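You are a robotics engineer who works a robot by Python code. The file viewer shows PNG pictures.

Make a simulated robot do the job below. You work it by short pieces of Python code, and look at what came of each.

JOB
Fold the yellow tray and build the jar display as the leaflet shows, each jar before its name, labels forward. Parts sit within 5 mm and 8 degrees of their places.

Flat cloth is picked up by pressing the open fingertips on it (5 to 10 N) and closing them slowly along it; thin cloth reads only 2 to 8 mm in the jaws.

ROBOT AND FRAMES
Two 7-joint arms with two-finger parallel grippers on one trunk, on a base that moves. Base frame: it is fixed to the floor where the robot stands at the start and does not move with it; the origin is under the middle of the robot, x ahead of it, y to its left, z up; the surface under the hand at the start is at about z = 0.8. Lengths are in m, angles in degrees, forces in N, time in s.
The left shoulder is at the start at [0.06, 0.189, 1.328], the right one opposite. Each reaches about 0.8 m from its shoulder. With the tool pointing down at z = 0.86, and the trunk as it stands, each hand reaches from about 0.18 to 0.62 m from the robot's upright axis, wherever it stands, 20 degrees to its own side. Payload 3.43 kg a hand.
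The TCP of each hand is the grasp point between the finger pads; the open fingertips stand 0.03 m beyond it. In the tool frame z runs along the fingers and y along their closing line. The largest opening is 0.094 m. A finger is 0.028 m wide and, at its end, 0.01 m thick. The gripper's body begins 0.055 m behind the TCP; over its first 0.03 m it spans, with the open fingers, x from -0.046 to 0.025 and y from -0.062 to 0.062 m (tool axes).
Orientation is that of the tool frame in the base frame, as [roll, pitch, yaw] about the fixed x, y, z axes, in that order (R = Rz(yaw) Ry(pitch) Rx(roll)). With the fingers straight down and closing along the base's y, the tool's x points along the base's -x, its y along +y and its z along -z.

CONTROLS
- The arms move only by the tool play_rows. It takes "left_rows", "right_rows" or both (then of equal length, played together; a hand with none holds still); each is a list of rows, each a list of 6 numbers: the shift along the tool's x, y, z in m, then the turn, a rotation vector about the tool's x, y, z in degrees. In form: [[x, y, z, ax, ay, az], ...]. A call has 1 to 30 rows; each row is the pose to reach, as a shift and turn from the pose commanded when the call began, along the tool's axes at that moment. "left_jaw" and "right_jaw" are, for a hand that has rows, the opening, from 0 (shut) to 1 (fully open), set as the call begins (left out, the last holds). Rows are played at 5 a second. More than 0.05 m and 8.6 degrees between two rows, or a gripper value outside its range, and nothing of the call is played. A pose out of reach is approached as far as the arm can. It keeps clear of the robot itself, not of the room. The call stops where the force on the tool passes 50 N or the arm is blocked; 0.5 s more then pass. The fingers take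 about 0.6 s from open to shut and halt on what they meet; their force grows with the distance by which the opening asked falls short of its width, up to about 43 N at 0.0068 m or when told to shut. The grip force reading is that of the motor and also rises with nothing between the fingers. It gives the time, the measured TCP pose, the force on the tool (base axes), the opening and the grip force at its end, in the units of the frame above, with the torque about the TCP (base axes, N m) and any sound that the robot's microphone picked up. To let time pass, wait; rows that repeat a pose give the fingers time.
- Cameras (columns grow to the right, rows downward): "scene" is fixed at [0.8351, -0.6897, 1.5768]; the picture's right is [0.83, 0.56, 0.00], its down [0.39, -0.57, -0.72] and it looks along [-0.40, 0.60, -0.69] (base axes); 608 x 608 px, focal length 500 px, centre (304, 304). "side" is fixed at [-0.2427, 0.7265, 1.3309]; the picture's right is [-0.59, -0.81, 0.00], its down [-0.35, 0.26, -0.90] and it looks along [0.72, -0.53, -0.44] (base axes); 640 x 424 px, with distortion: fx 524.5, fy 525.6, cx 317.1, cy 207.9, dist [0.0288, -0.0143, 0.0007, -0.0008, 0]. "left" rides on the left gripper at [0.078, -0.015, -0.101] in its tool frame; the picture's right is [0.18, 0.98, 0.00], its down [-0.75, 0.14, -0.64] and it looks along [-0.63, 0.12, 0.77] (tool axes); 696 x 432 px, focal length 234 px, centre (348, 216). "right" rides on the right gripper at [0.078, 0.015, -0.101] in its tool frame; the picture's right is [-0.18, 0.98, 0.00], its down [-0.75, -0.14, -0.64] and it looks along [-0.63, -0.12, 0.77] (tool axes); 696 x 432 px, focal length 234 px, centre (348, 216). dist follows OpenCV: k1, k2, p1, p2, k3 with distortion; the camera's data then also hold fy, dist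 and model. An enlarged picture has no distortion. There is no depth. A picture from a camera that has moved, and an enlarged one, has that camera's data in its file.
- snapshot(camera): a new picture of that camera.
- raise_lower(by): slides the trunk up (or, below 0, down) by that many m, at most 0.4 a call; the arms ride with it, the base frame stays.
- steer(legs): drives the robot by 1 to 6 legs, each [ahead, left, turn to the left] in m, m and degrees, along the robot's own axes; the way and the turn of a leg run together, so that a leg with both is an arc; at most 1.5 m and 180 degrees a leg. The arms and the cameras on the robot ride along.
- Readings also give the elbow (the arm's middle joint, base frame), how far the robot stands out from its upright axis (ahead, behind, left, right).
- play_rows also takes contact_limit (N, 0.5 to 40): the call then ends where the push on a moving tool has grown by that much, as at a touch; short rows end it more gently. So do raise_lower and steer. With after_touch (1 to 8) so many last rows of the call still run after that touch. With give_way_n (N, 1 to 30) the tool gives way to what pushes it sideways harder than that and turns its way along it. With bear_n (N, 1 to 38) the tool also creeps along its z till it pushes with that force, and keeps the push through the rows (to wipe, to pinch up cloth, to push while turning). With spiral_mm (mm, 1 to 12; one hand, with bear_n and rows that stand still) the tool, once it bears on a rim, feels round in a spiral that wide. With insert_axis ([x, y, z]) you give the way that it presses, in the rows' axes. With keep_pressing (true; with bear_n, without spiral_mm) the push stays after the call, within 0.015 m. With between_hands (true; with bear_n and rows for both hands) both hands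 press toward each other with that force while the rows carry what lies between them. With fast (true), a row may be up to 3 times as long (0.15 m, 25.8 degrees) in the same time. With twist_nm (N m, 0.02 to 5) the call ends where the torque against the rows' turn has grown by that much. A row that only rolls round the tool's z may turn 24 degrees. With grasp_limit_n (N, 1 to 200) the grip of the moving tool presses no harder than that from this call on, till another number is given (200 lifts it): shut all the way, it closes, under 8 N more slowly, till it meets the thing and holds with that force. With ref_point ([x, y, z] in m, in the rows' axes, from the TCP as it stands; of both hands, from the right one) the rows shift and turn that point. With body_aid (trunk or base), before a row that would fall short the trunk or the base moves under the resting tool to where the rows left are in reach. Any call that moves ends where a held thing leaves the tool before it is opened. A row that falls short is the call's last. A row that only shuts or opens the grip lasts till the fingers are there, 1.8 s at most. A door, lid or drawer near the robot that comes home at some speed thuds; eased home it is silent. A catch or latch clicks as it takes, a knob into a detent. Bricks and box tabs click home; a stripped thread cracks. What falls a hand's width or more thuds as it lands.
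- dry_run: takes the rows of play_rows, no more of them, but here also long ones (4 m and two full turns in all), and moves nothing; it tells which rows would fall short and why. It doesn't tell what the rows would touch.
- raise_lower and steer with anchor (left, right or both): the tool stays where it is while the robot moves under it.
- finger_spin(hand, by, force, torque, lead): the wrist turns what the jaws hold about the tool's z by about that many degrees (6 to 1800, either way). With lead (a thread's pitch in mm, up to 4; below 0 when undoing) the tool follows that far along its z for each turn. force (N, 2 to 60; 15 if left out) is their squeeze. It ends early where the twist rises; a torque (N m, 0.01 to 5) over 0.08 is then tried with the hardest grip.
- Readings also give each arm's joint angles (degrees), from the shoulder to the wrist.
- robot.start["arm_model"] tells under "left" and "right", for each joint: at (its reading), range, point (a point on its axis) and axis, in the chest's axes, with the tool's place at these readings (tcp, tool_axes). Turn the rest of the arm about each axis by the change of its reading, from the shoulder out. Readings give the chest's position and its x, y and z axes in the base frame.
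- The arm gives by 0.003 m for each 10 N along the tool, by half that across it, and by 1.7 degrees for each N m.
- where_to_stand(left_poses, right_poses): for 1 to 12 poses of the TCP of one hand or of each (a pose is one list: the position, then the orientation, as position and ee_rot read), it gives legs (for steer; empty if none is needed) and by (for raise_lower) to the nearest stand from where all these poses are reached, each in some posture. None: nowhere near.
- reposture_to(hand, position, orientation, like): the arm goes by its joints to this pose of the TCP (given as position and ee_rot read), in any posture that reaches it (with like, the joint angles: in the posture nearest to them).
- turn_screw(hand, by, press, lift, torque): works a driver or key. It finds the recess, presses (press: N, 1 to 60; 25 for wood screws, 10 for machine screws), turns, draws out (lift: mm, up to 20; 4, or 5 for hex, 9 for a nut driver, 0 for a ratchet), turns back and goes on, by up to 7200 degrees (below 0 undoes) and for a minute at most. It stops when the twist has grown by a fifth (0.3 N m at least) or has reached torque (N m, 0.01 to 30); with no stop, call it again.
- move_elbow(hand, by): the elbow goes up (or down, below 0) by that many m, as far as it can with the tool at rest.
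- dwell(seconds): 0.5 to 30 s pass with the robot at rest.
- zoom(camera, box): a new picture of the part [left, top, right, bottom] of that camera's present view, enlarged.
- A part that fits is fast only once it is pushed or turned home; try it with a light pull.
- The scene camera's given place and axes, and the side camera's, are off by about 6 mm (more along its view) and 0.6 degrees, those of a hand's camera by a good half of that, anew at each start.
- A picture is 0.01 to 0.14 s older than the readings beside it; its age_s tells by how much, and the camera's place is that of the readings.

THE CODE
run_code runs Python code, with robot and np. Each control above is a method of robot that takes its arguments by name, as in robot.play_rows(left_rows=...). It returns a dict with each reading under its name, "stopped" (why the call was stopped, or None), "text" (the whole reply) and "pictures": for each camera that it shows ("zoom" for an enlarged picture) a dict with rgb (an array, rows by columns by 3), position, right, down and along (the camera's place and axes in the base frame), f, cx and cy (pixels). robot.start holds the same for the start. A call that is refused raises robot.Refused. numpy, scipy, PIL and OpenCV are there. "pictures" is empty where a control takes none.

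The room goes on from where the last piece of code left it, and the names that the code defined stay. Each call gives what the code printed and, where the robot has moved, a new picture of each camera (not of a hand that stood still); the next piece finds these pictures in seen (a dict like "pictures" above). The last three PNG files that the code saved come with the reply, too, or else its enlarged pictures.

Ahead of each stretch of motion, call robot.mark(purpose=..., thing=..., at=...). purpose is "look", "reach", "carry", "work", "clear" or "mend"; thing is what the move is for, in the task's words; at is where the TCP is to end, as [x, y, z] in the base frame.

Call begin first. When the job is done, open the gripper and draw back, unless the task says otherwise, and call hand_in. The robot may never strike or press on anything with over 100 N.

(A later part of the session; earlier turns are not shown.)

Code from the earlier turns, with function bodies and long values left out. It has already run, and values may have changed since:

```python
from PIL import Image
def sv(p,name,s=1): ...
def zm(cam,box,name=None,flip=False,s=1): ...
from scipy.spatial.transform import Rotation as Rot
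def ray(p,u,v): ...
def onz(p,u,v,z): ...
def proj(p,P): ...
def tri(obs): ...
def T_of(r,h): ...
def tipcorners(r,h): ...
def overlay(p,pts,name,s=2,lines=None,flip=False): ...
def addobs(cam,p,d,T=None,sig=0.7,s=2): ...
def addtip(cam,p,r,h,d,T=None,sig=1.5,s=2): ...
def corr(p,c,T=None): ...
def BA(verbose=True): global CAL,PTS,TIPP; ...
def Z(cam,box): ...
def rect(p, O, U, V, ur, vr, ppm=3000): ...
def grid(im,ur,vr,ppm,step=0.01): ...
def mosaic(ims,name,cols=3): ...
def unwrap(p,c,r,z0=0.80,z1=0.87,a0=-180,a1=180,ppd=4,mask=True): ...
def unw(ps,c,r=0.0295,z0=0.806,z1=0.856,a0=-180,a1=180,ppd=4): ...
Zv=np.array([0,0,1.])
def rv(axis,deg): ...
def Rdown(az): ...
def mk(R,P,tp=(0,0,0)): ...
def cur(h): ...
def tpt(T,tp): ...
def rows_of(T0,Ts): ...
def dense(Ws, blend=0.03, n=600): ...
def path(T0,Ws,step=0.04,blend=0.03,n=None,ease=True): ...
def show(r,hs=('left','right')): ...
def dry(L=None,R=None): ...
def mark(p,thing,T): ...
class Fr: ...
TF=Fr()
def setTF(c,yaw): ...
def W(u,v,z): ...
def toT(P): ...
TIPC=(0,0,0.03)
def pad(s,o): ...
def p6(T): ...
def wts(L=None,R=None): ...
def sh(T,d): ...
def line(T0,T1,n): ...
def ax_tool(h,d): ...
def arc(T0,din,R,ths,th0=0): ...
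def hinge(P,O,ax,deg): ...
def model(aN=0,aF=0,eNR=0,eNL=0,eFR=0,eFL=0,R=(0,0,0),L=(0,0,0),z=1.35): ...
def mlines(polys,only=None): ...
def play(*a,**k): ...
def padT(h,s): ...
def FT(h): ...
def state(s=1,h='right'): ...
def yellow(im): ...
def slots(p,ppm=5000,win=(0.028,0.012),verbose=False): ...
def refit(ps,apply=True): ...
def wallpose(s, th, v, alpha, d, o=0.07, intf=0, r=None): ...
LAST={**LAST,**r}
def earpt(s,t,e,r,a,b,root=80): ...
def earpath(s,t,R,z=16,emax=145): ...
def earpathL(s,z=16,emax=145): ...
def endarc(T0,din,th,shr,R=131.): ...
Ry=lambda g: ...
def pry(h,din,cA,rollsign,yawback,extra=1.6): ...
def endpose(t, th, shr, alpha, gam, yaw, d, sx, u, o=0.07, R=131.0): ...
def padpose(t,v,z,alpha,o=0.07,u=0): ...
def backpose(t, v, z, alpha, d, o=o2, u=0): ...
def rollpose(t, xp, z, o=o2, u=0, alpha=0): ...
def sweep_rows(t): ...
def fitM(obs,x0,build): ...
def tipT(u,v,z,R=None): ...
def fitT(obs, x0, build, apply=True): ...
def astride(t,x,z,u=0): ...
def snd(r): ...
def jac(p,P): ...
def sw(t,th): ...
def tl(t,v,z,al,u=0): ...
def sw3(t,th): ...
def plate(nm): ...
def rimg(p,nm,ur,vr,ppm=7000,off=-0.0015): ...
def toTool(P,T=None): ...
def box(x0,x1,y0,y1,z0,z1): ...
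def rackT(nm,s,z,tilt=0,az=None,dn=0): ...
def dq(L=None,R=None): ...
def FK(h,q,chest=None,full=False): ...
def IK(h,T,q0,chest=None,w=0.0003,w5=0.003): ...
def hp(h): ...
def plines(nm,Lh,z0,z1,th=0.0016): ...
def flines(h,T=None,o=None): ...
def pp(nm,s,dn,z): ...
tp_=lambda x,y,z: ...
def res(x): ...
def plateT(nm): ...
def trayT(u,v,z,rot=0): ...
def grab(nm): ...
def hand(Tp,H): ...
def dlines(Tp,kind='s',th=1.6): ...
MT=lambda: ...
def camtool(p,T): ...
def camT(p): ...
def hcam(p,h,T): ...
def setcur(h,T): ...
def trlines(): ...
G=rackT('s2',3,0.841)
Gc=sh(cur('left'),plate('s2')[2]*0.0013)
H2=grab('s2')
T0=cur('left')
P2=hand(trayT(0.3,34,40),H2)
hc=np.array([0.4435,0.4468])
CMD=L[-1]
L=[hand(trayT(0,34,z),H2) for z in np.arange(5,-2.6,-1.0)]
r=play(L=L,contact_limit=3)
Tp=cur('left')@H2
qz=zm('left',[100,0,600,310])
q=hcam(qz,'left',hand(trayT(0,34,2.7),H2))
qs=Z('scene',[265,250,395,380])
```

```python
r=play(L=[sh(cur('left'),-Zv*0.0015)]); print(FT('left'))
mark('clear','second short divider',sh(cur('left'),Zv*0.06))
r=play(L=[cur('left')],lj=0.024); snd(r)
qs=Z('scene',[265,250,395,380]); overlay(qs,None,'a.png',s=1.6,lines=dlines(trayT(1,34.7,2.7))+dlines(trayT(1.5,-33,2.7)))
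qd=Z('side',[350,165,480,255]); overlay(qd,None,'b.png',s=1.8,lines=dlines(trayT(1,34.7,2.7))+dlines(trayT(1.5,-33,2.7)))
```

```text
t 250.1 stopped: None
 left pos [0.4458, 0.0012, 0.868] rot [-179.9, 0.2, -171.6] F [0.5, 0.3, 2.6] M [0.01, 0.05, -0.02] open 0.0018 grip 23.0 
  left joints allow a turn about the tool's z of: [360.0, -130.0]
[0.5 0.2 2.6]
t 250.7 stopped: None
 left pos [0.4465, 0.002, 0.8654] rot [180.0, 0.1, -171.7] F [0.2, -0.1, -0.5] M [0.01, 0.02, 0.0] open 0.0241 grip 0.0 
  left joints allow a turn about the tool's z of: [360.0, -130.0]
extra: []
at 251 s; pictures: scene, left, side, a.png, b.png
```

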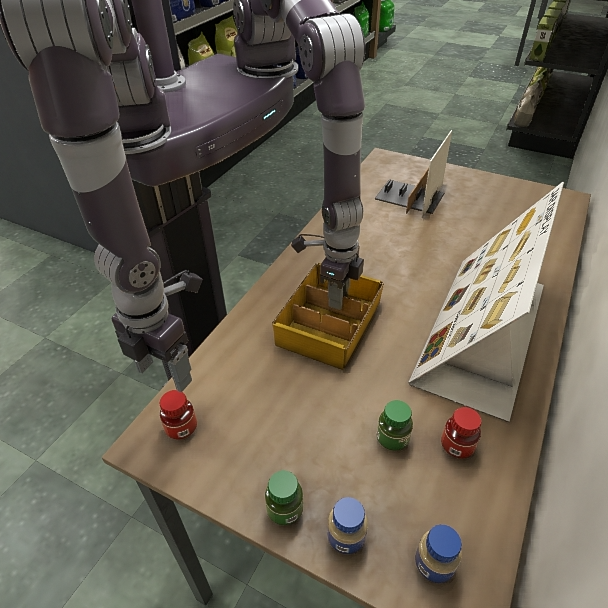

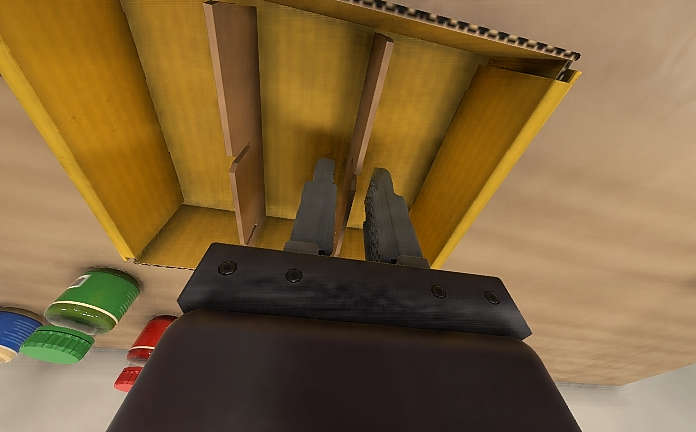

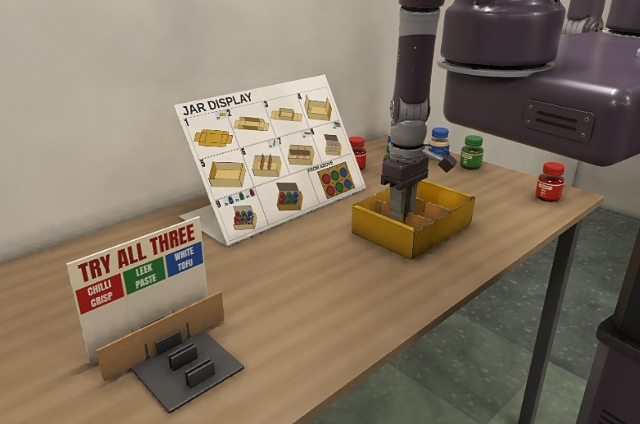

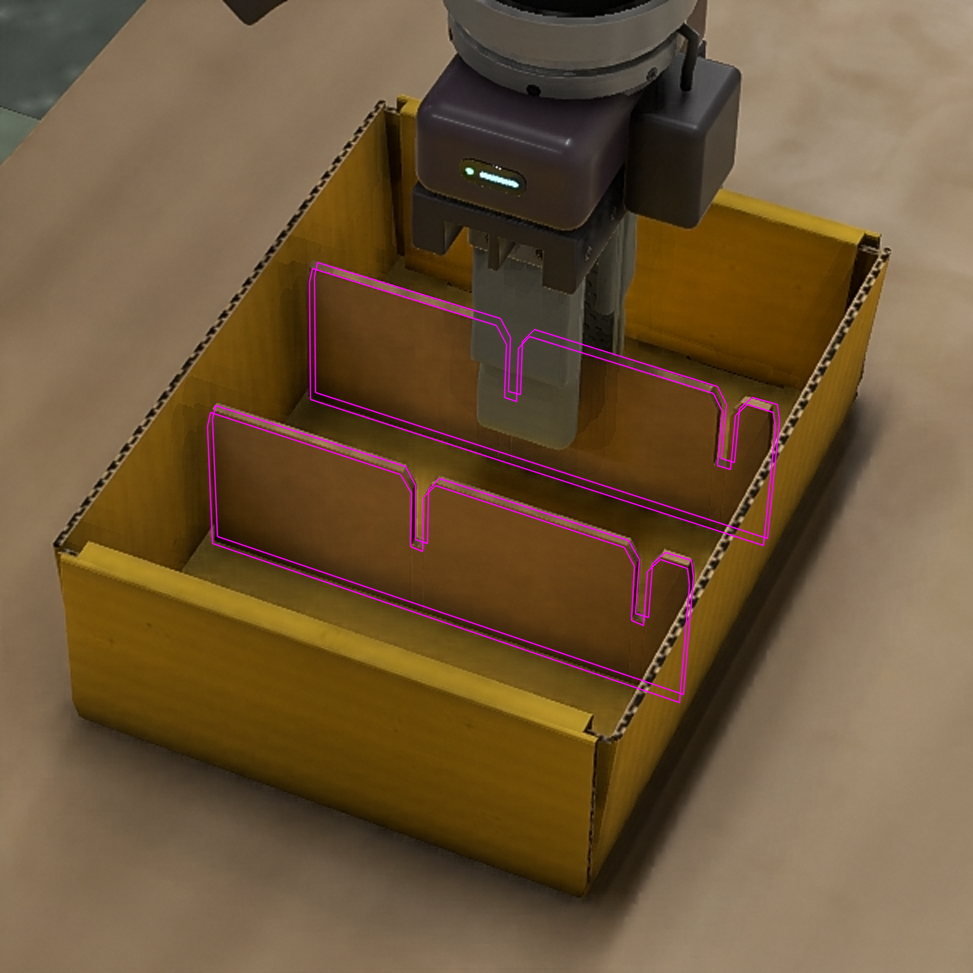

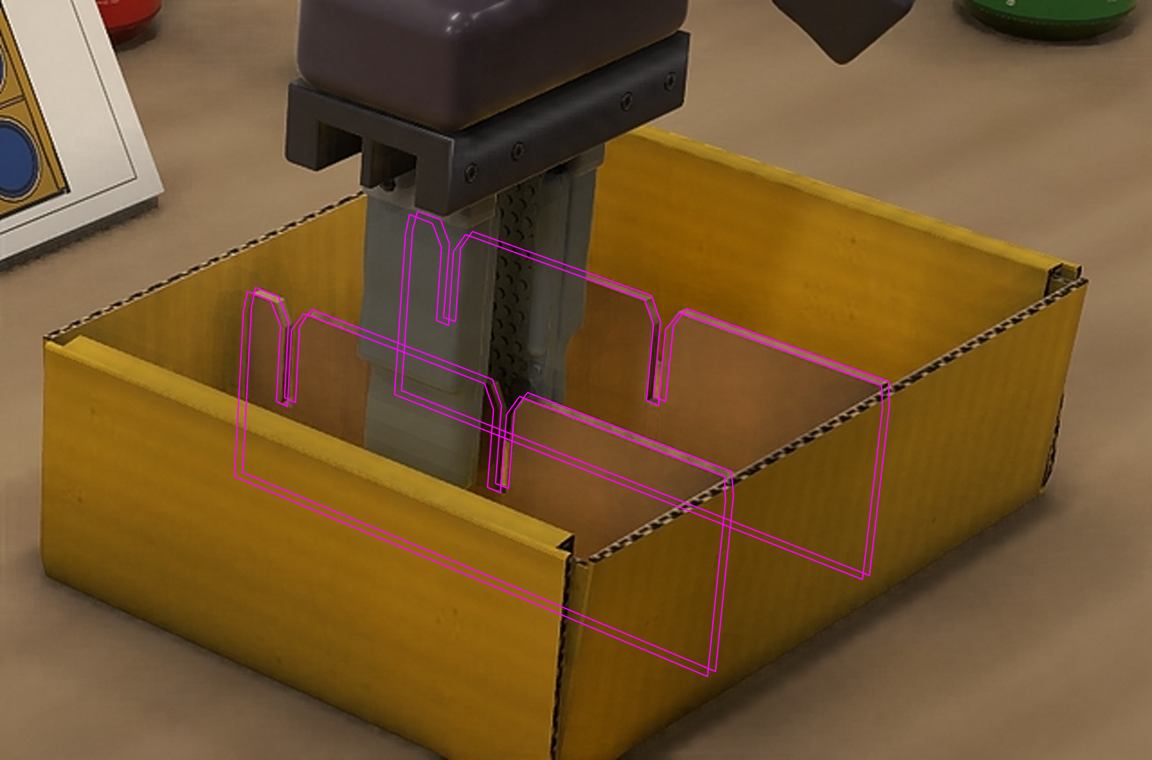

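```python
T0=cur('left')
rl=lambda z,dn: rackT('l',0,z,2.7,dn=dn)
L=[sh(T0,Zv*d) for d in(0.008,0.025)]
L+=path(L[-1],[sh(T0,Zv*0.07),mk(Rdown(115),(0.365,0.33,0.915),TIPC),rackT('l',75,0.905,2.7,dn=-18),rl(0.9,-12),rl(0.87,-9)],step=0.036,blend=0.025,ease=False)
L+=[rl(z,-8) for z in(0.855,0.846,0.843)]
Th=plateT('h')
def hdr_gap(T):
    # least gap (mm) between hand corners and the header's front face, where they overlap it
    P=np.array([[x,y,z] for x in(-25,0,25) for y in(-45.5,45.5) for z in(-55,-73,-102)]+[[-46,y,-70] for y in(-16,16)]+[[95,y,-90] for y in(-30,0)])/1000
    Q=np.array([(np.linalg.inv(Th)@np.r_[tpt(T,p),1])[:3] for p in P])*1000
    d=np.maximum.reduce([np.abs(Q[:,0])-98.3,np.abs(Q[:,1])-1.6,Q[:,2]-169.5]); return d.min().round(1)
print(len(L),dq(L=L)); print([hdr_gap(T) for T in L], hdr_gap(rl(0.843,-0.5)))
```

```text
25 every row is in reach
[np.float64(395.7), np.float64(395.7), np.float64(394.2), np.float64(374.6), np.float64(344.4), np.float64(314.8), np.float64(285.8), np.float64(257.4), np.float64(228.7), np.float64(192.6), np.float64(157.2), np.float64(137.6), np.float64(124.4), np.float64(99.4), np.float64(74.4), np.float64(47.1), np.float64(36.8), np.float64(24.6), np.float64(17.8), np.float64(14.1), np.float64(11.4), np.float64(8.0), np.float64(7.0), np.float64(7.0), np.float64(7.0)] -0.5
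at 251 s; pictures: scene, side
```

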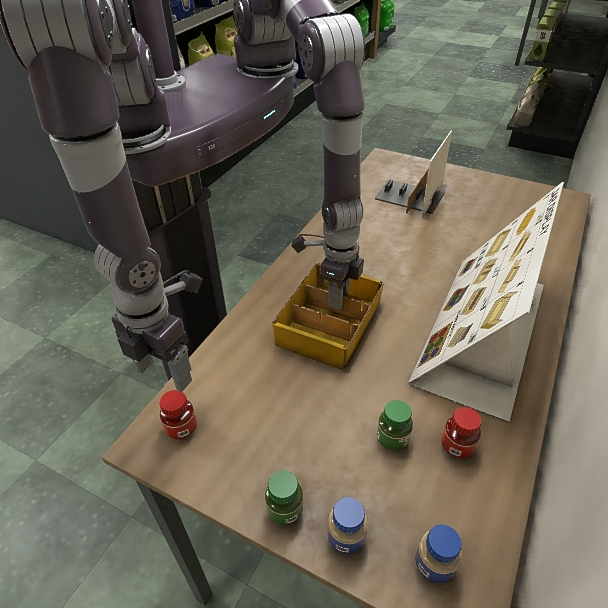

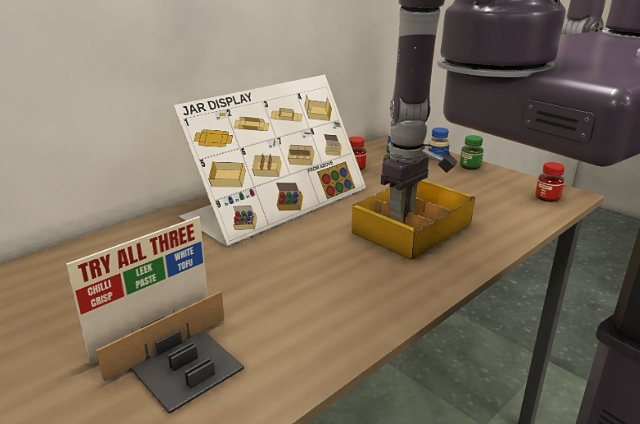

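```python
mark('reach','long divider',rl(0.843,-0.5))
r=play(L=L,lj=0.032); snd(r); CMD=L[-1]
print(hdr_gap(cur('left')),((np.linalg.inv(plateT('l'))@np.r_[tpt(cur('left'),TIPC),1])[:3]*1000).round(1))
qz=zm('left',[230,0,620,320]); q=hcam(qz,'left',cur('left'))
overlay(q,None,'c.png',s=1.8,lines=dlines(plateT('l'),'l'))
q=Z('scene',[390,120,470,215]); Image.fromarray(q['rgb']).resize((1000,1000),Image.LANCZOS).save('a.png')
```

```text
t 257.8 stopped: None
 left pos [0.381, 0.5387, 0.876] rot [174.2, 0.7, 97.5] F [0.5, -0.2, -1.4] M [0.03, -0.03, -0.02] open 0.032 grip 0.0 
  left joints allow a turn about the tool's z of: [0.0, 0.0]
extra: []
9.5 [-0.3 -5.8 39.7]
at 258 s; pictures: scene, left, side, c.png, a.png
```

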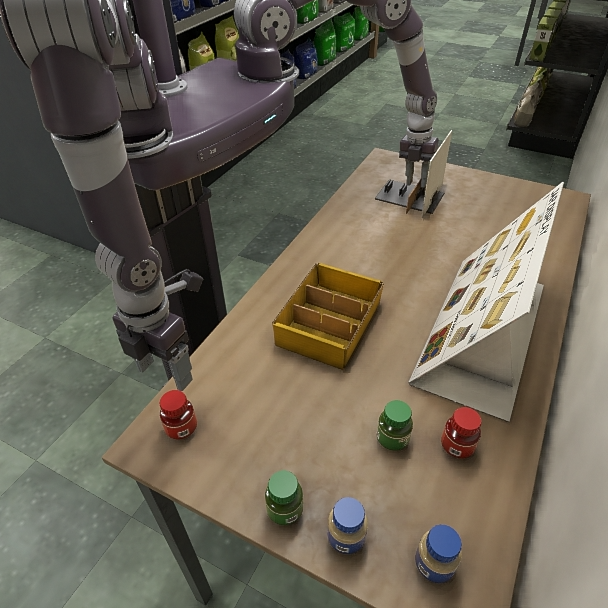

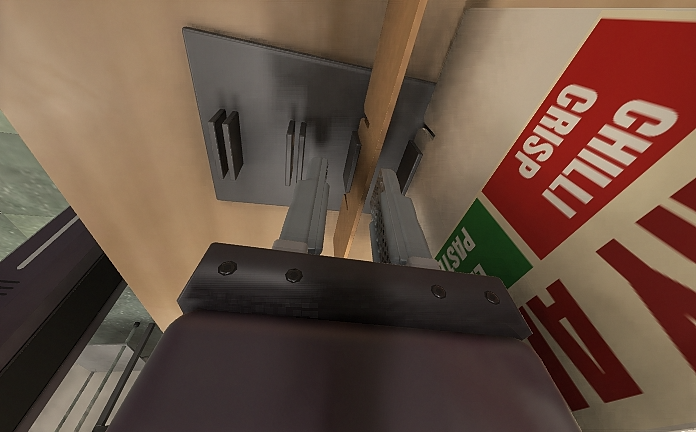

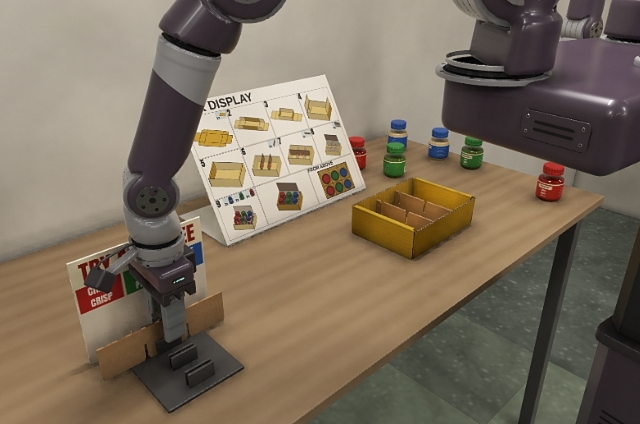

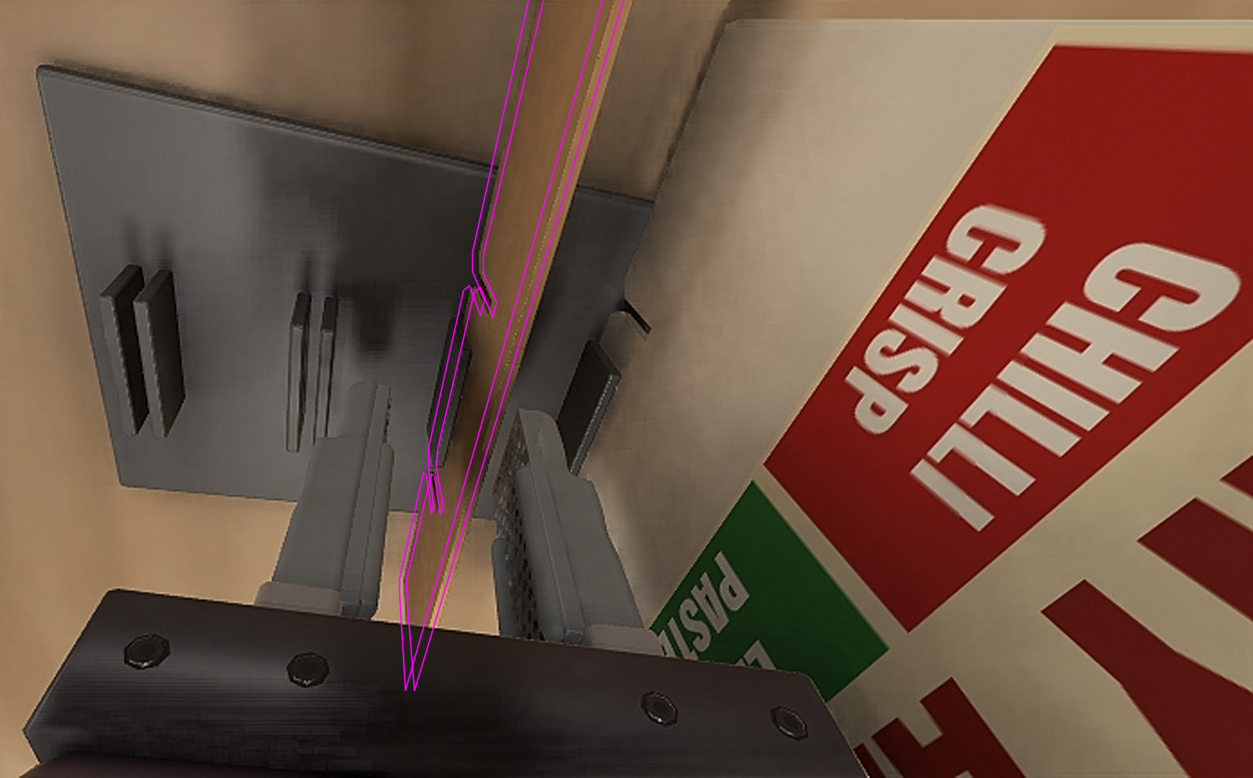

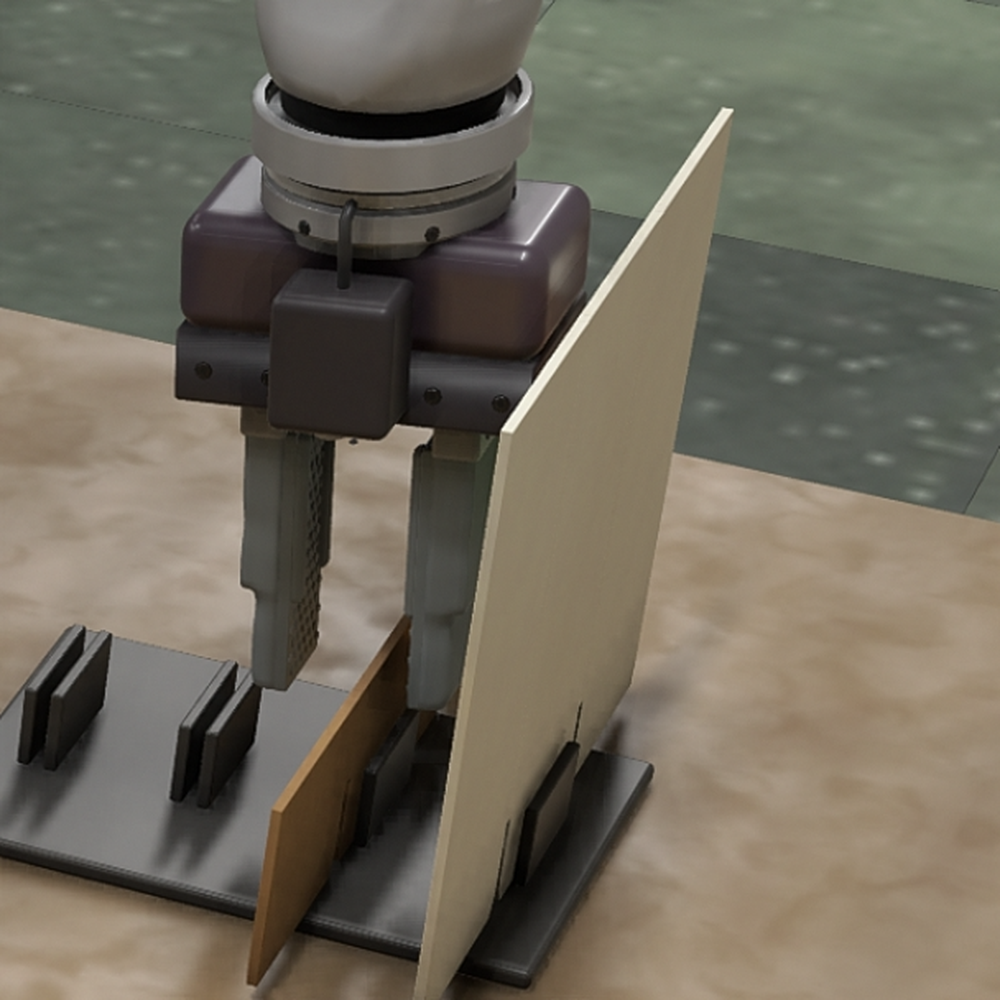

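```python
print(r['text']); print(IK('left',CMD,LAST['left_joint angles']))
D=np.linalg.inv(CMD)@cur('left'); print(D[:3,3]*1000,np.degrees(Rot.from_matrix(D[:3,:3]).as_rotvec()))
```

```text
t: 257.8
left_position: [0.381, 0.5387, 0.876]
left_ee_rot: [174.2, 0.7, 97.5]
left_wrist_force: [0.5, -0.2, -1.4]
left_ft_torque: [0.03, -0.03, -0.02]
left_opening: 0.032
left_finger_force: 0.0
left_joint angles: [58.1, 59.6, 47.6, 50.7, -165.0, -19.5, 25.3]
left_elbow: [0.2872, 0.4242, 1.317]
right_position: [0.3647, -0.4074, 0.9838]
right_ee_rot: [-179.8, 0.0, 95.6]
right_wrist_force: [0.9, -0.3, 1.1]
right_ft_torque: [0.0, 0.04, 0.02]
right_opening: 0.0699
right_finger_force: 0.1
right_joint angles: [44.2, 50.4, 12.5, 117.2, 55.1, -0.1, -14.9]
right_elbow: [0.3403, -0.3839, 1.4599]
left joints allow a turn about the tool's z of: [0.0, 0.0]
trunk travel left (down, up): [-0.889, 0.101]
robot x, y, heading: [0.0814, -0.0024, -0.1]
stands out: [0.349, 0.235, 0.641, 0.47]
chest position: [0.0817, 0.0007, 1.3167]
chest axes: [[1.0, -0.0011, -0.001], [0.0011, 1.0, -0.0002], [0.001, 0.0002, 1.0]]
(array([  57.1,   86.9,  -12.3,   93. , -162. ,  -10.4,   22.4]), np.float64(0.679))
[ 0.6414  0.6765 -3.0048] [-3.1026 -0.6665 -0.4778]
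at 258 s; pictures: none, as the robot has not moved
```

```python
def track(h,Ts,q0,n=4,T0=None,w=0.002,pr=True):
    q=np.array(q0,float); T0=FK(h,q) if T0 is None else T0; out=[]
    for T in Ts:
        for Tx in line(T0,T,n): q,e=IK(h,Tx,q,w=w,w5=w*0.3)
        T0=T; out.append((q,e))
        if pr: print(q,e)
    return out
cL,dL,nL,_=plate('l')
def rlg(z,dn,tau,gam,s=0):
    T=rackT('l',s,z,tau,dn=dn); P=tpt(T,TIPC); return mk(rv(nL,-gam)@T[:3,:3],P,TIPC)
print(-rlg(0.843,0,2.7,9)[:3,2])
q0=LAST['left_joint angles']
for g in(0,5,8,11,14): print(g,IK('left',rlg(0.843,-0.5,2.7,g),q0,w=0.01,w5=0.001))
```

```text
[-0.066   0.1493  0.9866]
0 (array([  56.5,   81.4,   -0.7,   85.7, -162. ,  -11.5,   23. ]), np.float64(0.875))
5 (array([  58. ,   80.7,    3.8,   77.7, -162. ,  -20.4,   22.3]), np.float64(0.547))
8 (array([  58.8,   80.3,    7.1,   72. , -162. ,  -25.9,   22. ]), np.float64(0.401))
11 (array([  59.7,   80.2,   10.6,   65.8, -162. ,  -31.6,   21.7]), np.float64(0.291))
14 (array([  60.5,   80.4,   14. ,   59. , -162. ,  -37.5,   21.6]), np.float64(0.207))
at 258 s; pictures: none, as the robot has not moved
```

```python
T0=cur('left')
B=mk(T0[:3,:3],(0.335,0.505,0.885),TIPC)
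L=path(T0,[sh(T0,Zv*0.036-nL*0.002),B],step=0.025,blend=0.012)
print([ (np.linalg.inv(plateT('l'))@np.r_[tpt(T,TIPC),1])[1:3].round(4).tolist() for T in L])
mark('mend','left wrist at its joint limit, before the long divider',B)
r=play(L=L); q0=np.array(LAST['left_joint angles']); print(q0)
Cc=mk(Rdown(97),(0.352,0.525,0.885),TIPC)
qA,e=IK('left',Cc,[q0[0],q0[1],q0[2],q0[3],0,12,-140]); print(qA,e)
for f in np.linspace(0,1,9):
    T=FK('left',q0+(qA-q0)*f); print(tpt(T,TIPC).round(3),np.degrees(np.arccos(min(1,-T[2,2]))).round(1),hdr_gap(T))
```

```text
[[-0.0063, 0.0486], [-0.0075, 0.0663], [-0.0194, 0.0763], [-0.039, 0.0774], [-0.0528, 0.0782], [-0.0587, 0.0785]]
t 259.1 stopped: None
 left pos [0.3787, 0.5375, 0.8752] rot [174.2, 0.8, 97.4] F [-0.4, -0.6, -0.5] M [-0.06, -0.04, 0.02] open 0.032 grip 0.0 
  left hand out of reach, approached as far as the arm can: row 1 (row 1: the arm can't take that pose from this posture; short by 0.008 m and 3.0 degrees) | left joints allow a turn about the tool's z of: [190.0, -160.0]
[  58.2   76.8    8.    82.1 -152.9  -11.1   12.8]
[  58.    68.     9.5   91.3    0.    11.2 -141. ] 0.0
[0.383 0.538 0.845] 5.9 10.7
[0.394 0.548 0.852] 9.2 3.6
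[0.397 0.56  0.859] 11.4 1.3
[0.392 0.57  0.865] 12.4 3.7
[0.382 0.574 0.87 ] 12.1 9.9
[0.369 0.571 0.874] 10.6 18.4
[0.358 0.561 0.877] 8.0 26.8
[0.351 0.545 0.881] 4.4 32.7
[0.352 0.525 0.885] 0.0 34.2
at 259 s; pictures: scene, side
```

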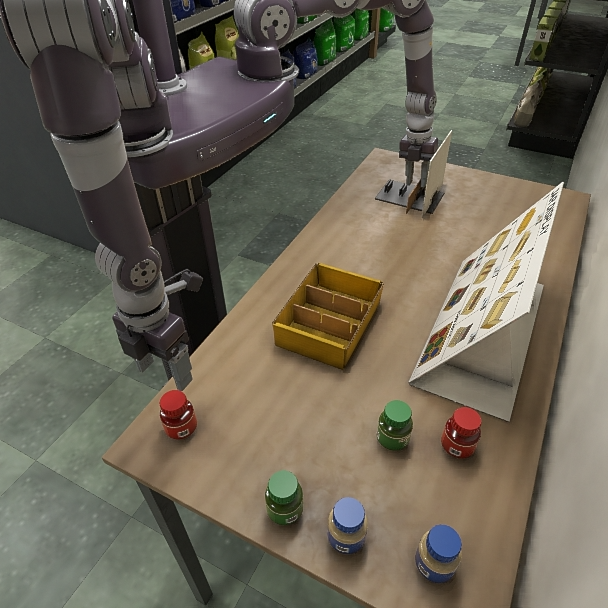

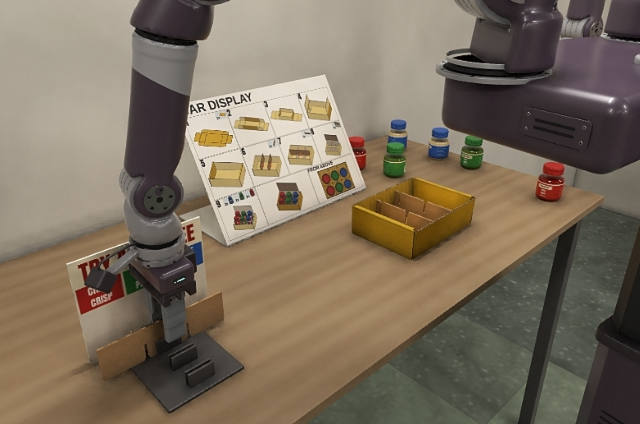

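```python
q0=LAST['left_joint angles']
for tau in(5,4.3,3.8,3.2):
    Gx=rackT('l',0,0.848,tau,dn=-0.5)
    Ts=line(cur('left'),Gx,2)+[sh(Gx,Zv*d) for d in(0.005,0.015,0.028)]+[rackT('l',0,0.90,7,dn=-6)]
    print(tau,hdr_gap(Gx),dq(L=Ts))
    for T in(Gx,Ts[-2]): print('   ',IK('left',T,q0,w=0.0005,w5=0.0002))
```

```text
5 3.1 every row is in reach
    (array([  56.9,   77.2,    6.6,   82.2, -160.2,  -11.3,   20.9]), np.float64(0.0))
    (array([  56.9,   72.3,    6.8,   86.4, -161.2,  -11.9,   21.9]), np.float64(0.0))
4.3 2.0 every row is in reach
    (array([  56.6,   86.5,  -12.2,   92.3, -162. ,  -11. ,   22.9]), np.float64(0.055))
    (array([  56.7,   81.7,  -12.3,   96.7, -162. ,  -11.4,   22.9]), np.float64(0.135))
3.8 1.2 left hand would fall short: row 4, 5 (row 4: joint 5 at its end (1 is at the shoulder); short by 0.011 m and 0.0 degrees; another posture of the arm reaches the last pose; with body_aid the robot looks for a place from which the rows are in reach)
    (array([  56.6,   86.6,  -12.3,   92.4, -162. ,  -11. ,   22.9]), np.float64(0.293))
    (array([  56.7,   81.8,  -12.3,   96.8, -162. ,  -11.5,   22.9]), np.float64(0.374))
3.2 0.3 left hand would fall short: row 3, 4, 5 (row 3: joint 5 at its end (1 is at the shoulder); short by 0.004 m and 1.0 degrees; another posture of the arm reaches the last pose; with body_aid the robot looks for a place from which the rows are in reach)
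    (array([  56.6,   86.6,  -12.3,   92.5, -162. ,  -11.1,   22.9]), np.float64(0.579))
    (array([  56.7,   81.8,  -12.3,   96.8, -162. ,  -11.6,   22.9]), np.float64(0.66))
at 259 s; pictures: scene, side
```

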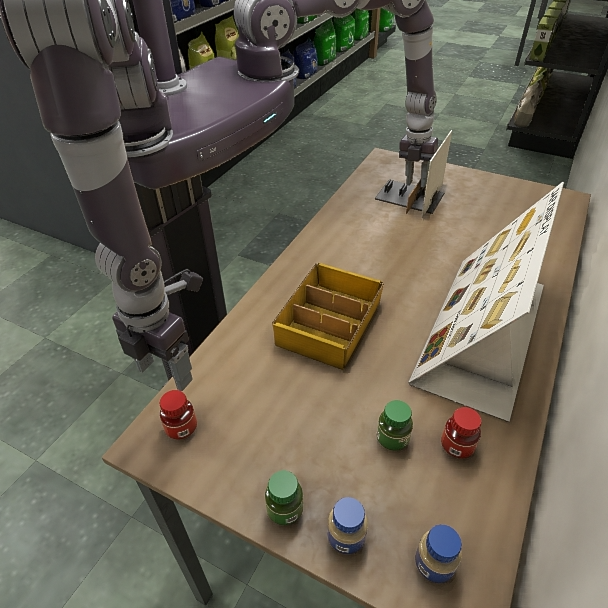

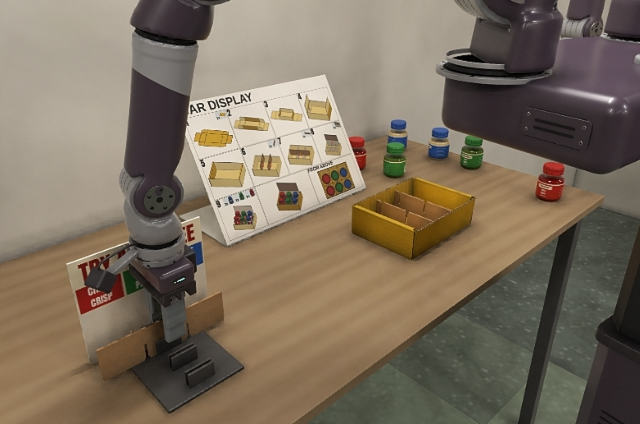

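```python
T0=cur('left')
Rt=rackT('l',0,0.88,7)[:3,:3]
U1=mk(Rt,tpt(T0,TIPC)+Zv*0.036,TIPC); B=mk(Rt,(0.335,0.505,0.888),TIPC)
L=path(T0,[U1,B],step=0.025,blend=0.012); print(dq(L=L))
mark('mend','left wrist at its joint limit, before the long divider',B)
r=play(L=L); q0=np.array(LAST['left_joint angles']); print(q0)
Cc=mk(Rdown(97),(0.352,0.525,0.888),TIPC)
qA,e=IK('left',Cc,[q0[0],q0[1],q0[2],q0[3],0,12,-140]); print(qA,e)
for f in np.linspace(0,1,9):
    T=FK('left',q0+(qA-q0)*f); print(tpt(T,TIPC).round(3),np.degrees(np.arccos(min(1,-T[2,2]))).round(1),hdr_gap(T))
```

```text
every row is in reach
t 260.7 stopped: None
 left pos [0.3336, 0.5058, 0.9177] rot [173.1, 0.0, 97.1] F [-0.2, 0.3, -0.3] M [0.04, -0.01, 0.0] open 0.032 grip 0.0 
  left joints allow a turn about the tool's z of: [190.0, -250.0]
[  62.1   50.9   39.2   81.8 -125.2   -7.   -19.2]
[  58.    55.5   34.5   74.2    0.    15.7 -141. ] 0.0
[0.336 0.506 0.888] 7.0 62.9
[0.342 0.525 0.889] 8.6 55.5
[0.343 0.541 0.89 ] 10.0 51.5
[0.34  0.552 0.89 ] 10.8 50.1
[0.336 0.557 0.891] 10.7 50.0
[0.333 0.556 0.89 ] 9.5 49.8
[0.334 0.549 0.889] 7.4 47.2
[0.34  0.538 0.888] 4.2 42.0
[0.352 0.525 0.888] 0.1 33.9
at 261 s; pictures: scene, left, side
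```

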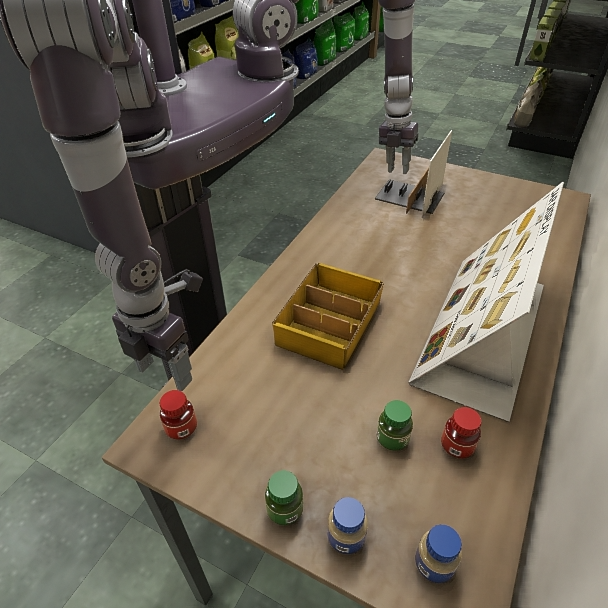

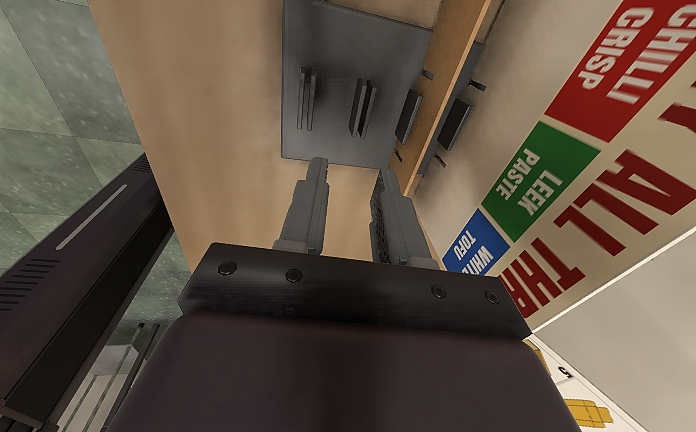

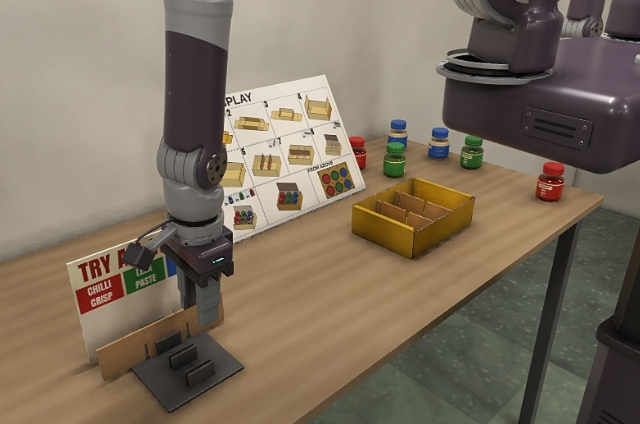

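```python
def repo(h,T,like):
    global LAST
    r=robot.reposture_to(hand=h,position=[float(x) for x in T[:3,3]],orientation=[float(x) for x in Rot.from_matrix(T[:3,:3]).as_euler('xyz',degrees=True)],like=[float(x) for x in like])
    LAST={**LAST,**{k:v for k,v in r.items() if k!='pictures'}}; show(LAST,[h]); print(LAST[h+'_joint angles']); return r
Cc=rl(0.888,-26); qA,e=IK('left',Cc,[57,55,34,74,5,15,-141],w5=0.0003); print(qA,e)
print([hdr_gap(FK('left',q0+(qA-q0)*f)) for f in np.linspace(0,1,9)])
mark('mend','left wrist at its joint limit, before the long divider',Cc)
r=repo('left',Cc,qA)
L=path(cur('left'),[rl(0.882,-10),rl(0.86,-8.5)],n=3,blend=0.01,ease=False)+[rl(0.849,-8),rl(0.844,-6)]
print(dq(L=L+[rl(0.844,-0.5),rl(0.90,-0.5)]),[hdr_gap(T) for T in L])
```

```text
[  58.6   56.5   34.1   72.     7.7   15.9 -148.9] 0.0
[np.float64(62.9), np.float64(54.8), np.float64(50.4), np.float64(48.7), np.float64(48.2), np.float64(47.2), np.float64(43.9), np.float64(36.9), np.float64(25.3)]
t 263.5 stopped: None
 left pos [0.3623, 0.5366, 0.9188] rot [177.5, 0.1, 97.1] F [0.1, -0.1, -0.4] M [-0.02, -0.01, 0.0] open 0.032 grip 0.0 
  
[58.5, 56.4, 33.0, 73.0, 7.5, 16.3, -148.5]
every row is in reach [np.float64(13.5), np.float64(8.4), np.float64(7.5), np.float64(7.0), np.float64(5.0)]
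at 264 s; pictures: scene, left, side
```

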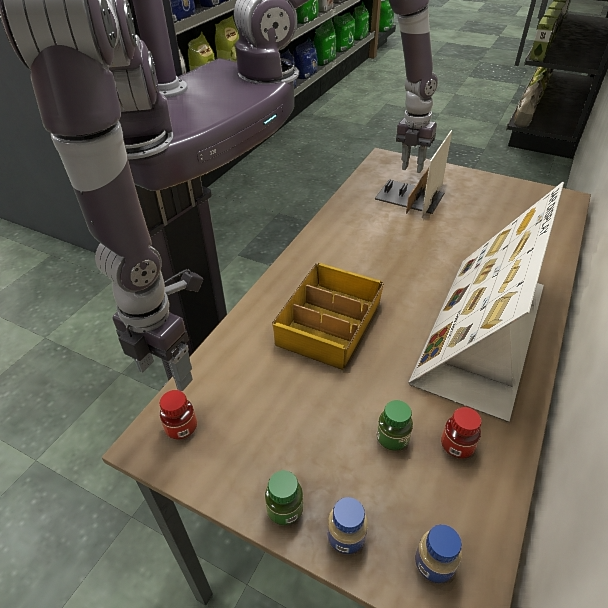

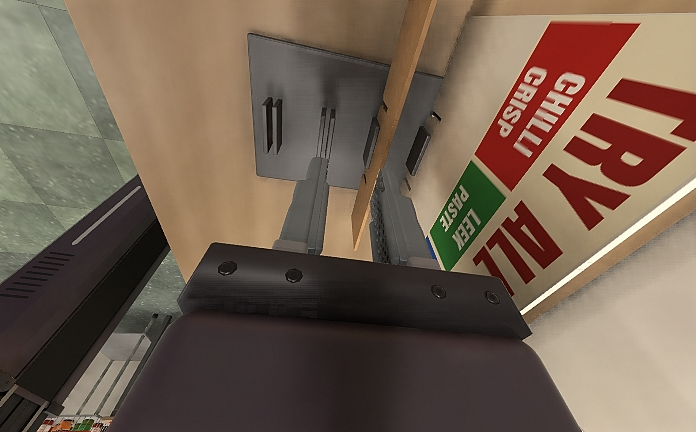

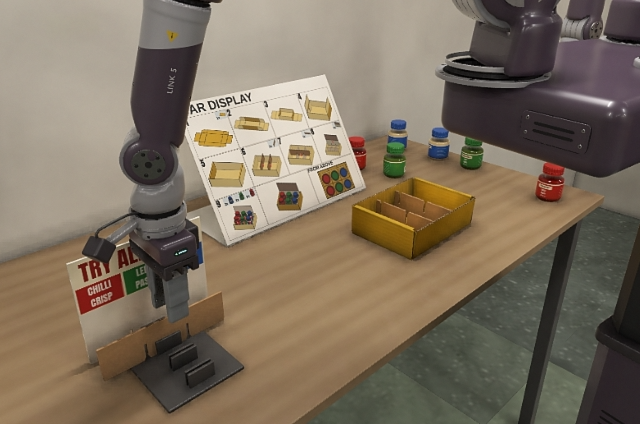

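```python
G=rackT('l',0,0.845,3.0,dn=-0.8)
L=L[:-1]+[rackT('l',0,0.845,3.0,dn=-5),rackT('l',0,0.845,3.0,dn=-2),G]
mark('reach','long divider',G)
r=play(L=L); snd(r); CMD=G; print(LAST['left_joint angles'])
print(hdr_gap(cur('left')),((np.linalg.inv(plateT('l'))@np.r_[tpt(cur('left'),TIPC),1])[:3]*1000).round(1))
qz=zm('left',[260,0,560,260]); q=hcam(qz,'left',G)
overlay(q,None,'c.png',s=1.8,lines=dlines(plateT('l'),'l'))
q=Z('scene',[390,120,470,215]); overlay(q,None,'a.png',s=1.6,lines=plines('h',0.0983,0.8065,0.976))
```

```text
t 265.2 stopped: None
 left pos [0.3878, 0.5379, 0.8744] rot [176.8, -0.1, 97.2] F [1.5, 0.7, -0.3] M [-0.01, -0.01, 0.0] open 0.032 grip 0.1 
  left joints allow a turn about the tool's z of: [20.0, -320.0]
extra: []
[55.9, 66.5, 30.5, 64.1, 8.1, 16.8, -146.5]
0.3 [ 0.9 -0.6 37.9]
at 265 s; pictures: scene, left, side, c.png, a.png
```

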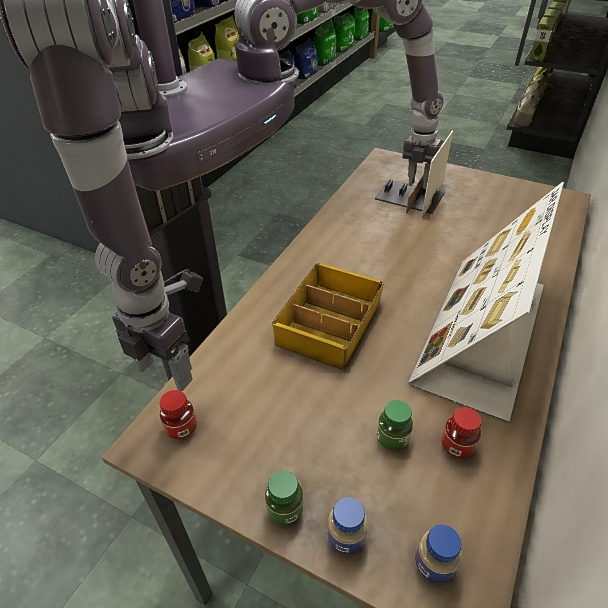

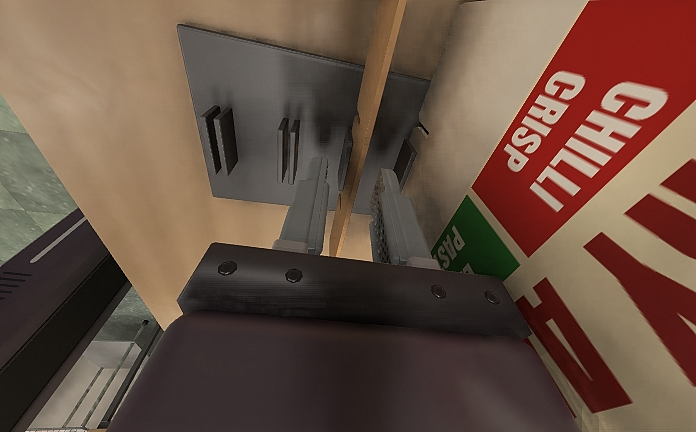

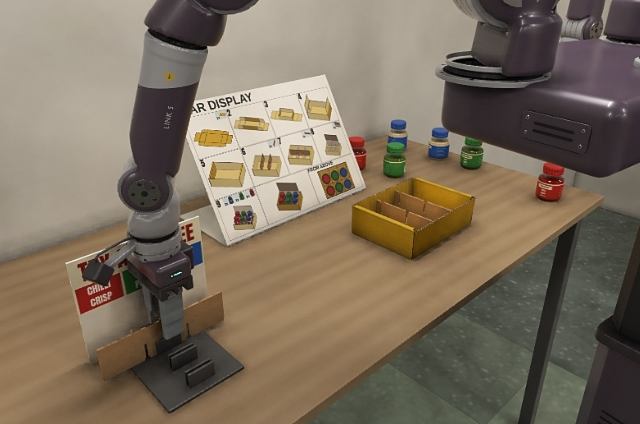

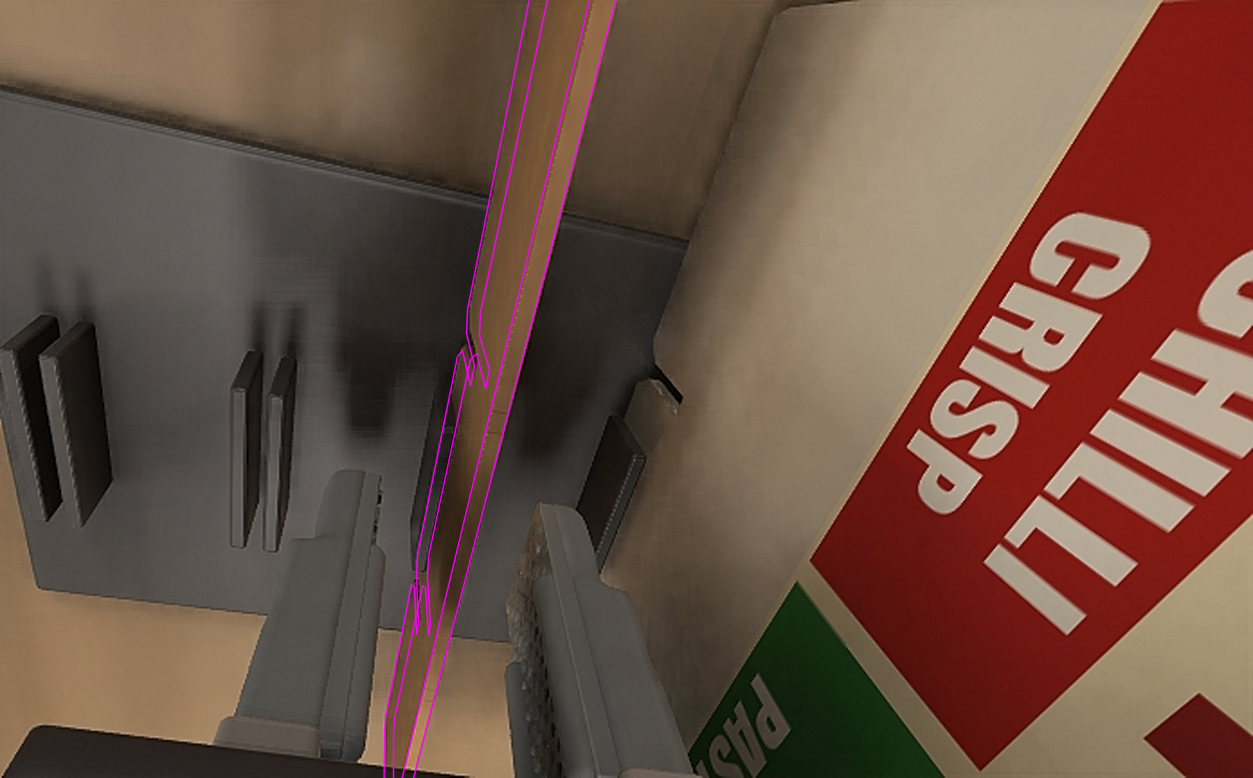

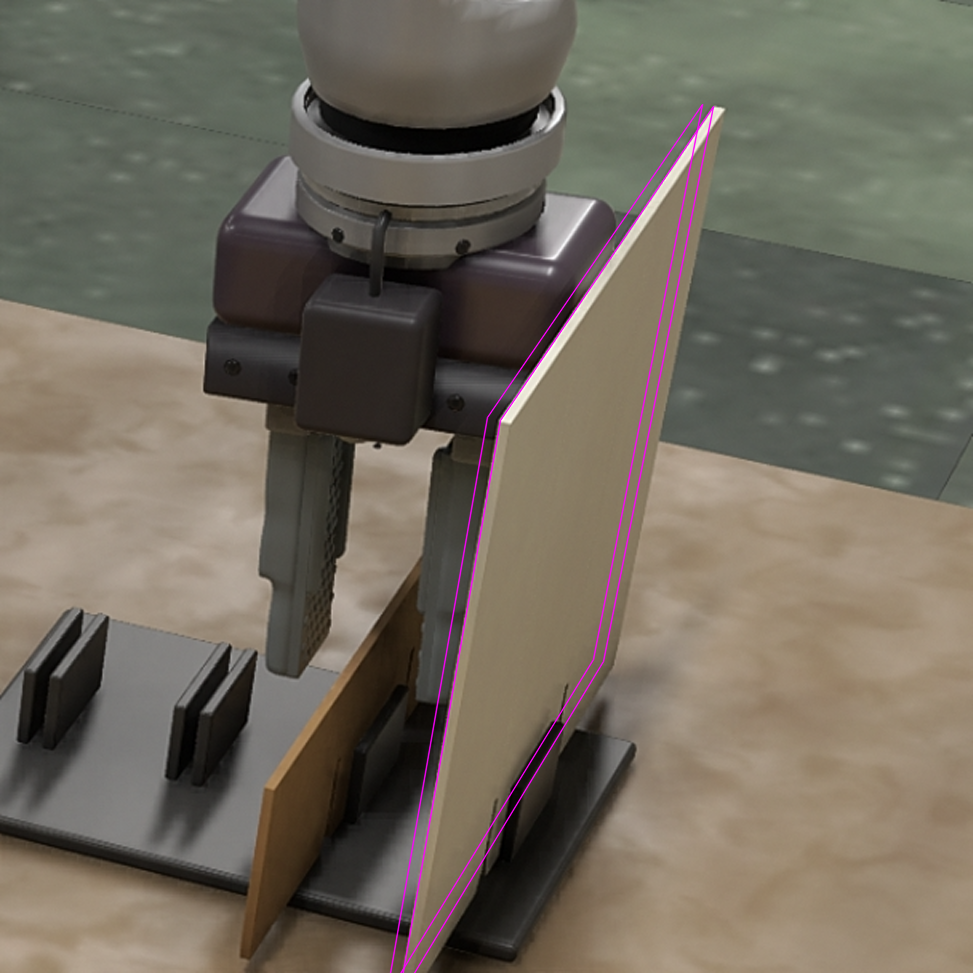

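```python
setcur('left',G)
r=play(L=[G],lj=0.0,grasp_limit_n=18); snd(r)
HL=np.linalg.inv(G)@plateT('l')
y=np.array([0,np.sign(HL[1,1]),0.]); x=HL[:3,0]-y*(HL[:3,0]@y); x/=np.linalg.norm(x); HL[:3,:3]=np.c_[x,y,np.cross(x,y)]; HL[1,3]=0; print(HL.round(4))
setcur('left',G)
mark('carry','long divider',W(-6.8,0.5,71))
L=[sh(G,Zv*d) for d in(0.003,0.008,0.014)]
r=play(L=L,contact_limit=10); snd(r); CMD=L[-1]
q=Z('side',[80,270,260,415]); q=Z('scene',[390,120,470,215])
```

```text
t 267.4 stopped: None
 left pos [0.3876, 0.5387, 0.8744] rot [177.0, -0.2, 96.9] F [-0.3, -0.3, 2.0] M [0.15, 0.15, -0.02] open 0.002 grip 18.9 
  left joints allow a turn about the tool's z of: [20.0, -320.0]
extra: []
[[-1.      0.     -0.      0.    ]
 [ 0.      1.      0.      0.    ]
 [ 0.      0.     -1.      0.0685]
 [ 0.      0.      0.      1.    ]]
t 268.6 stopped: None
 left pos [0.3878, 0.5384, 0.8881] rot [176.9, 0.3, 96.9] F [-1.4, 0.7, 0.5] M [-0.03, 0.12, -0.02] open 0.002 grip 18.3 
  left joints allow a turn about the tool's z of: [20.0, -320.0]
extra: []
at 269 s; pictures: scene, left, side, 571_zoom.png, 572_zoom.png
```

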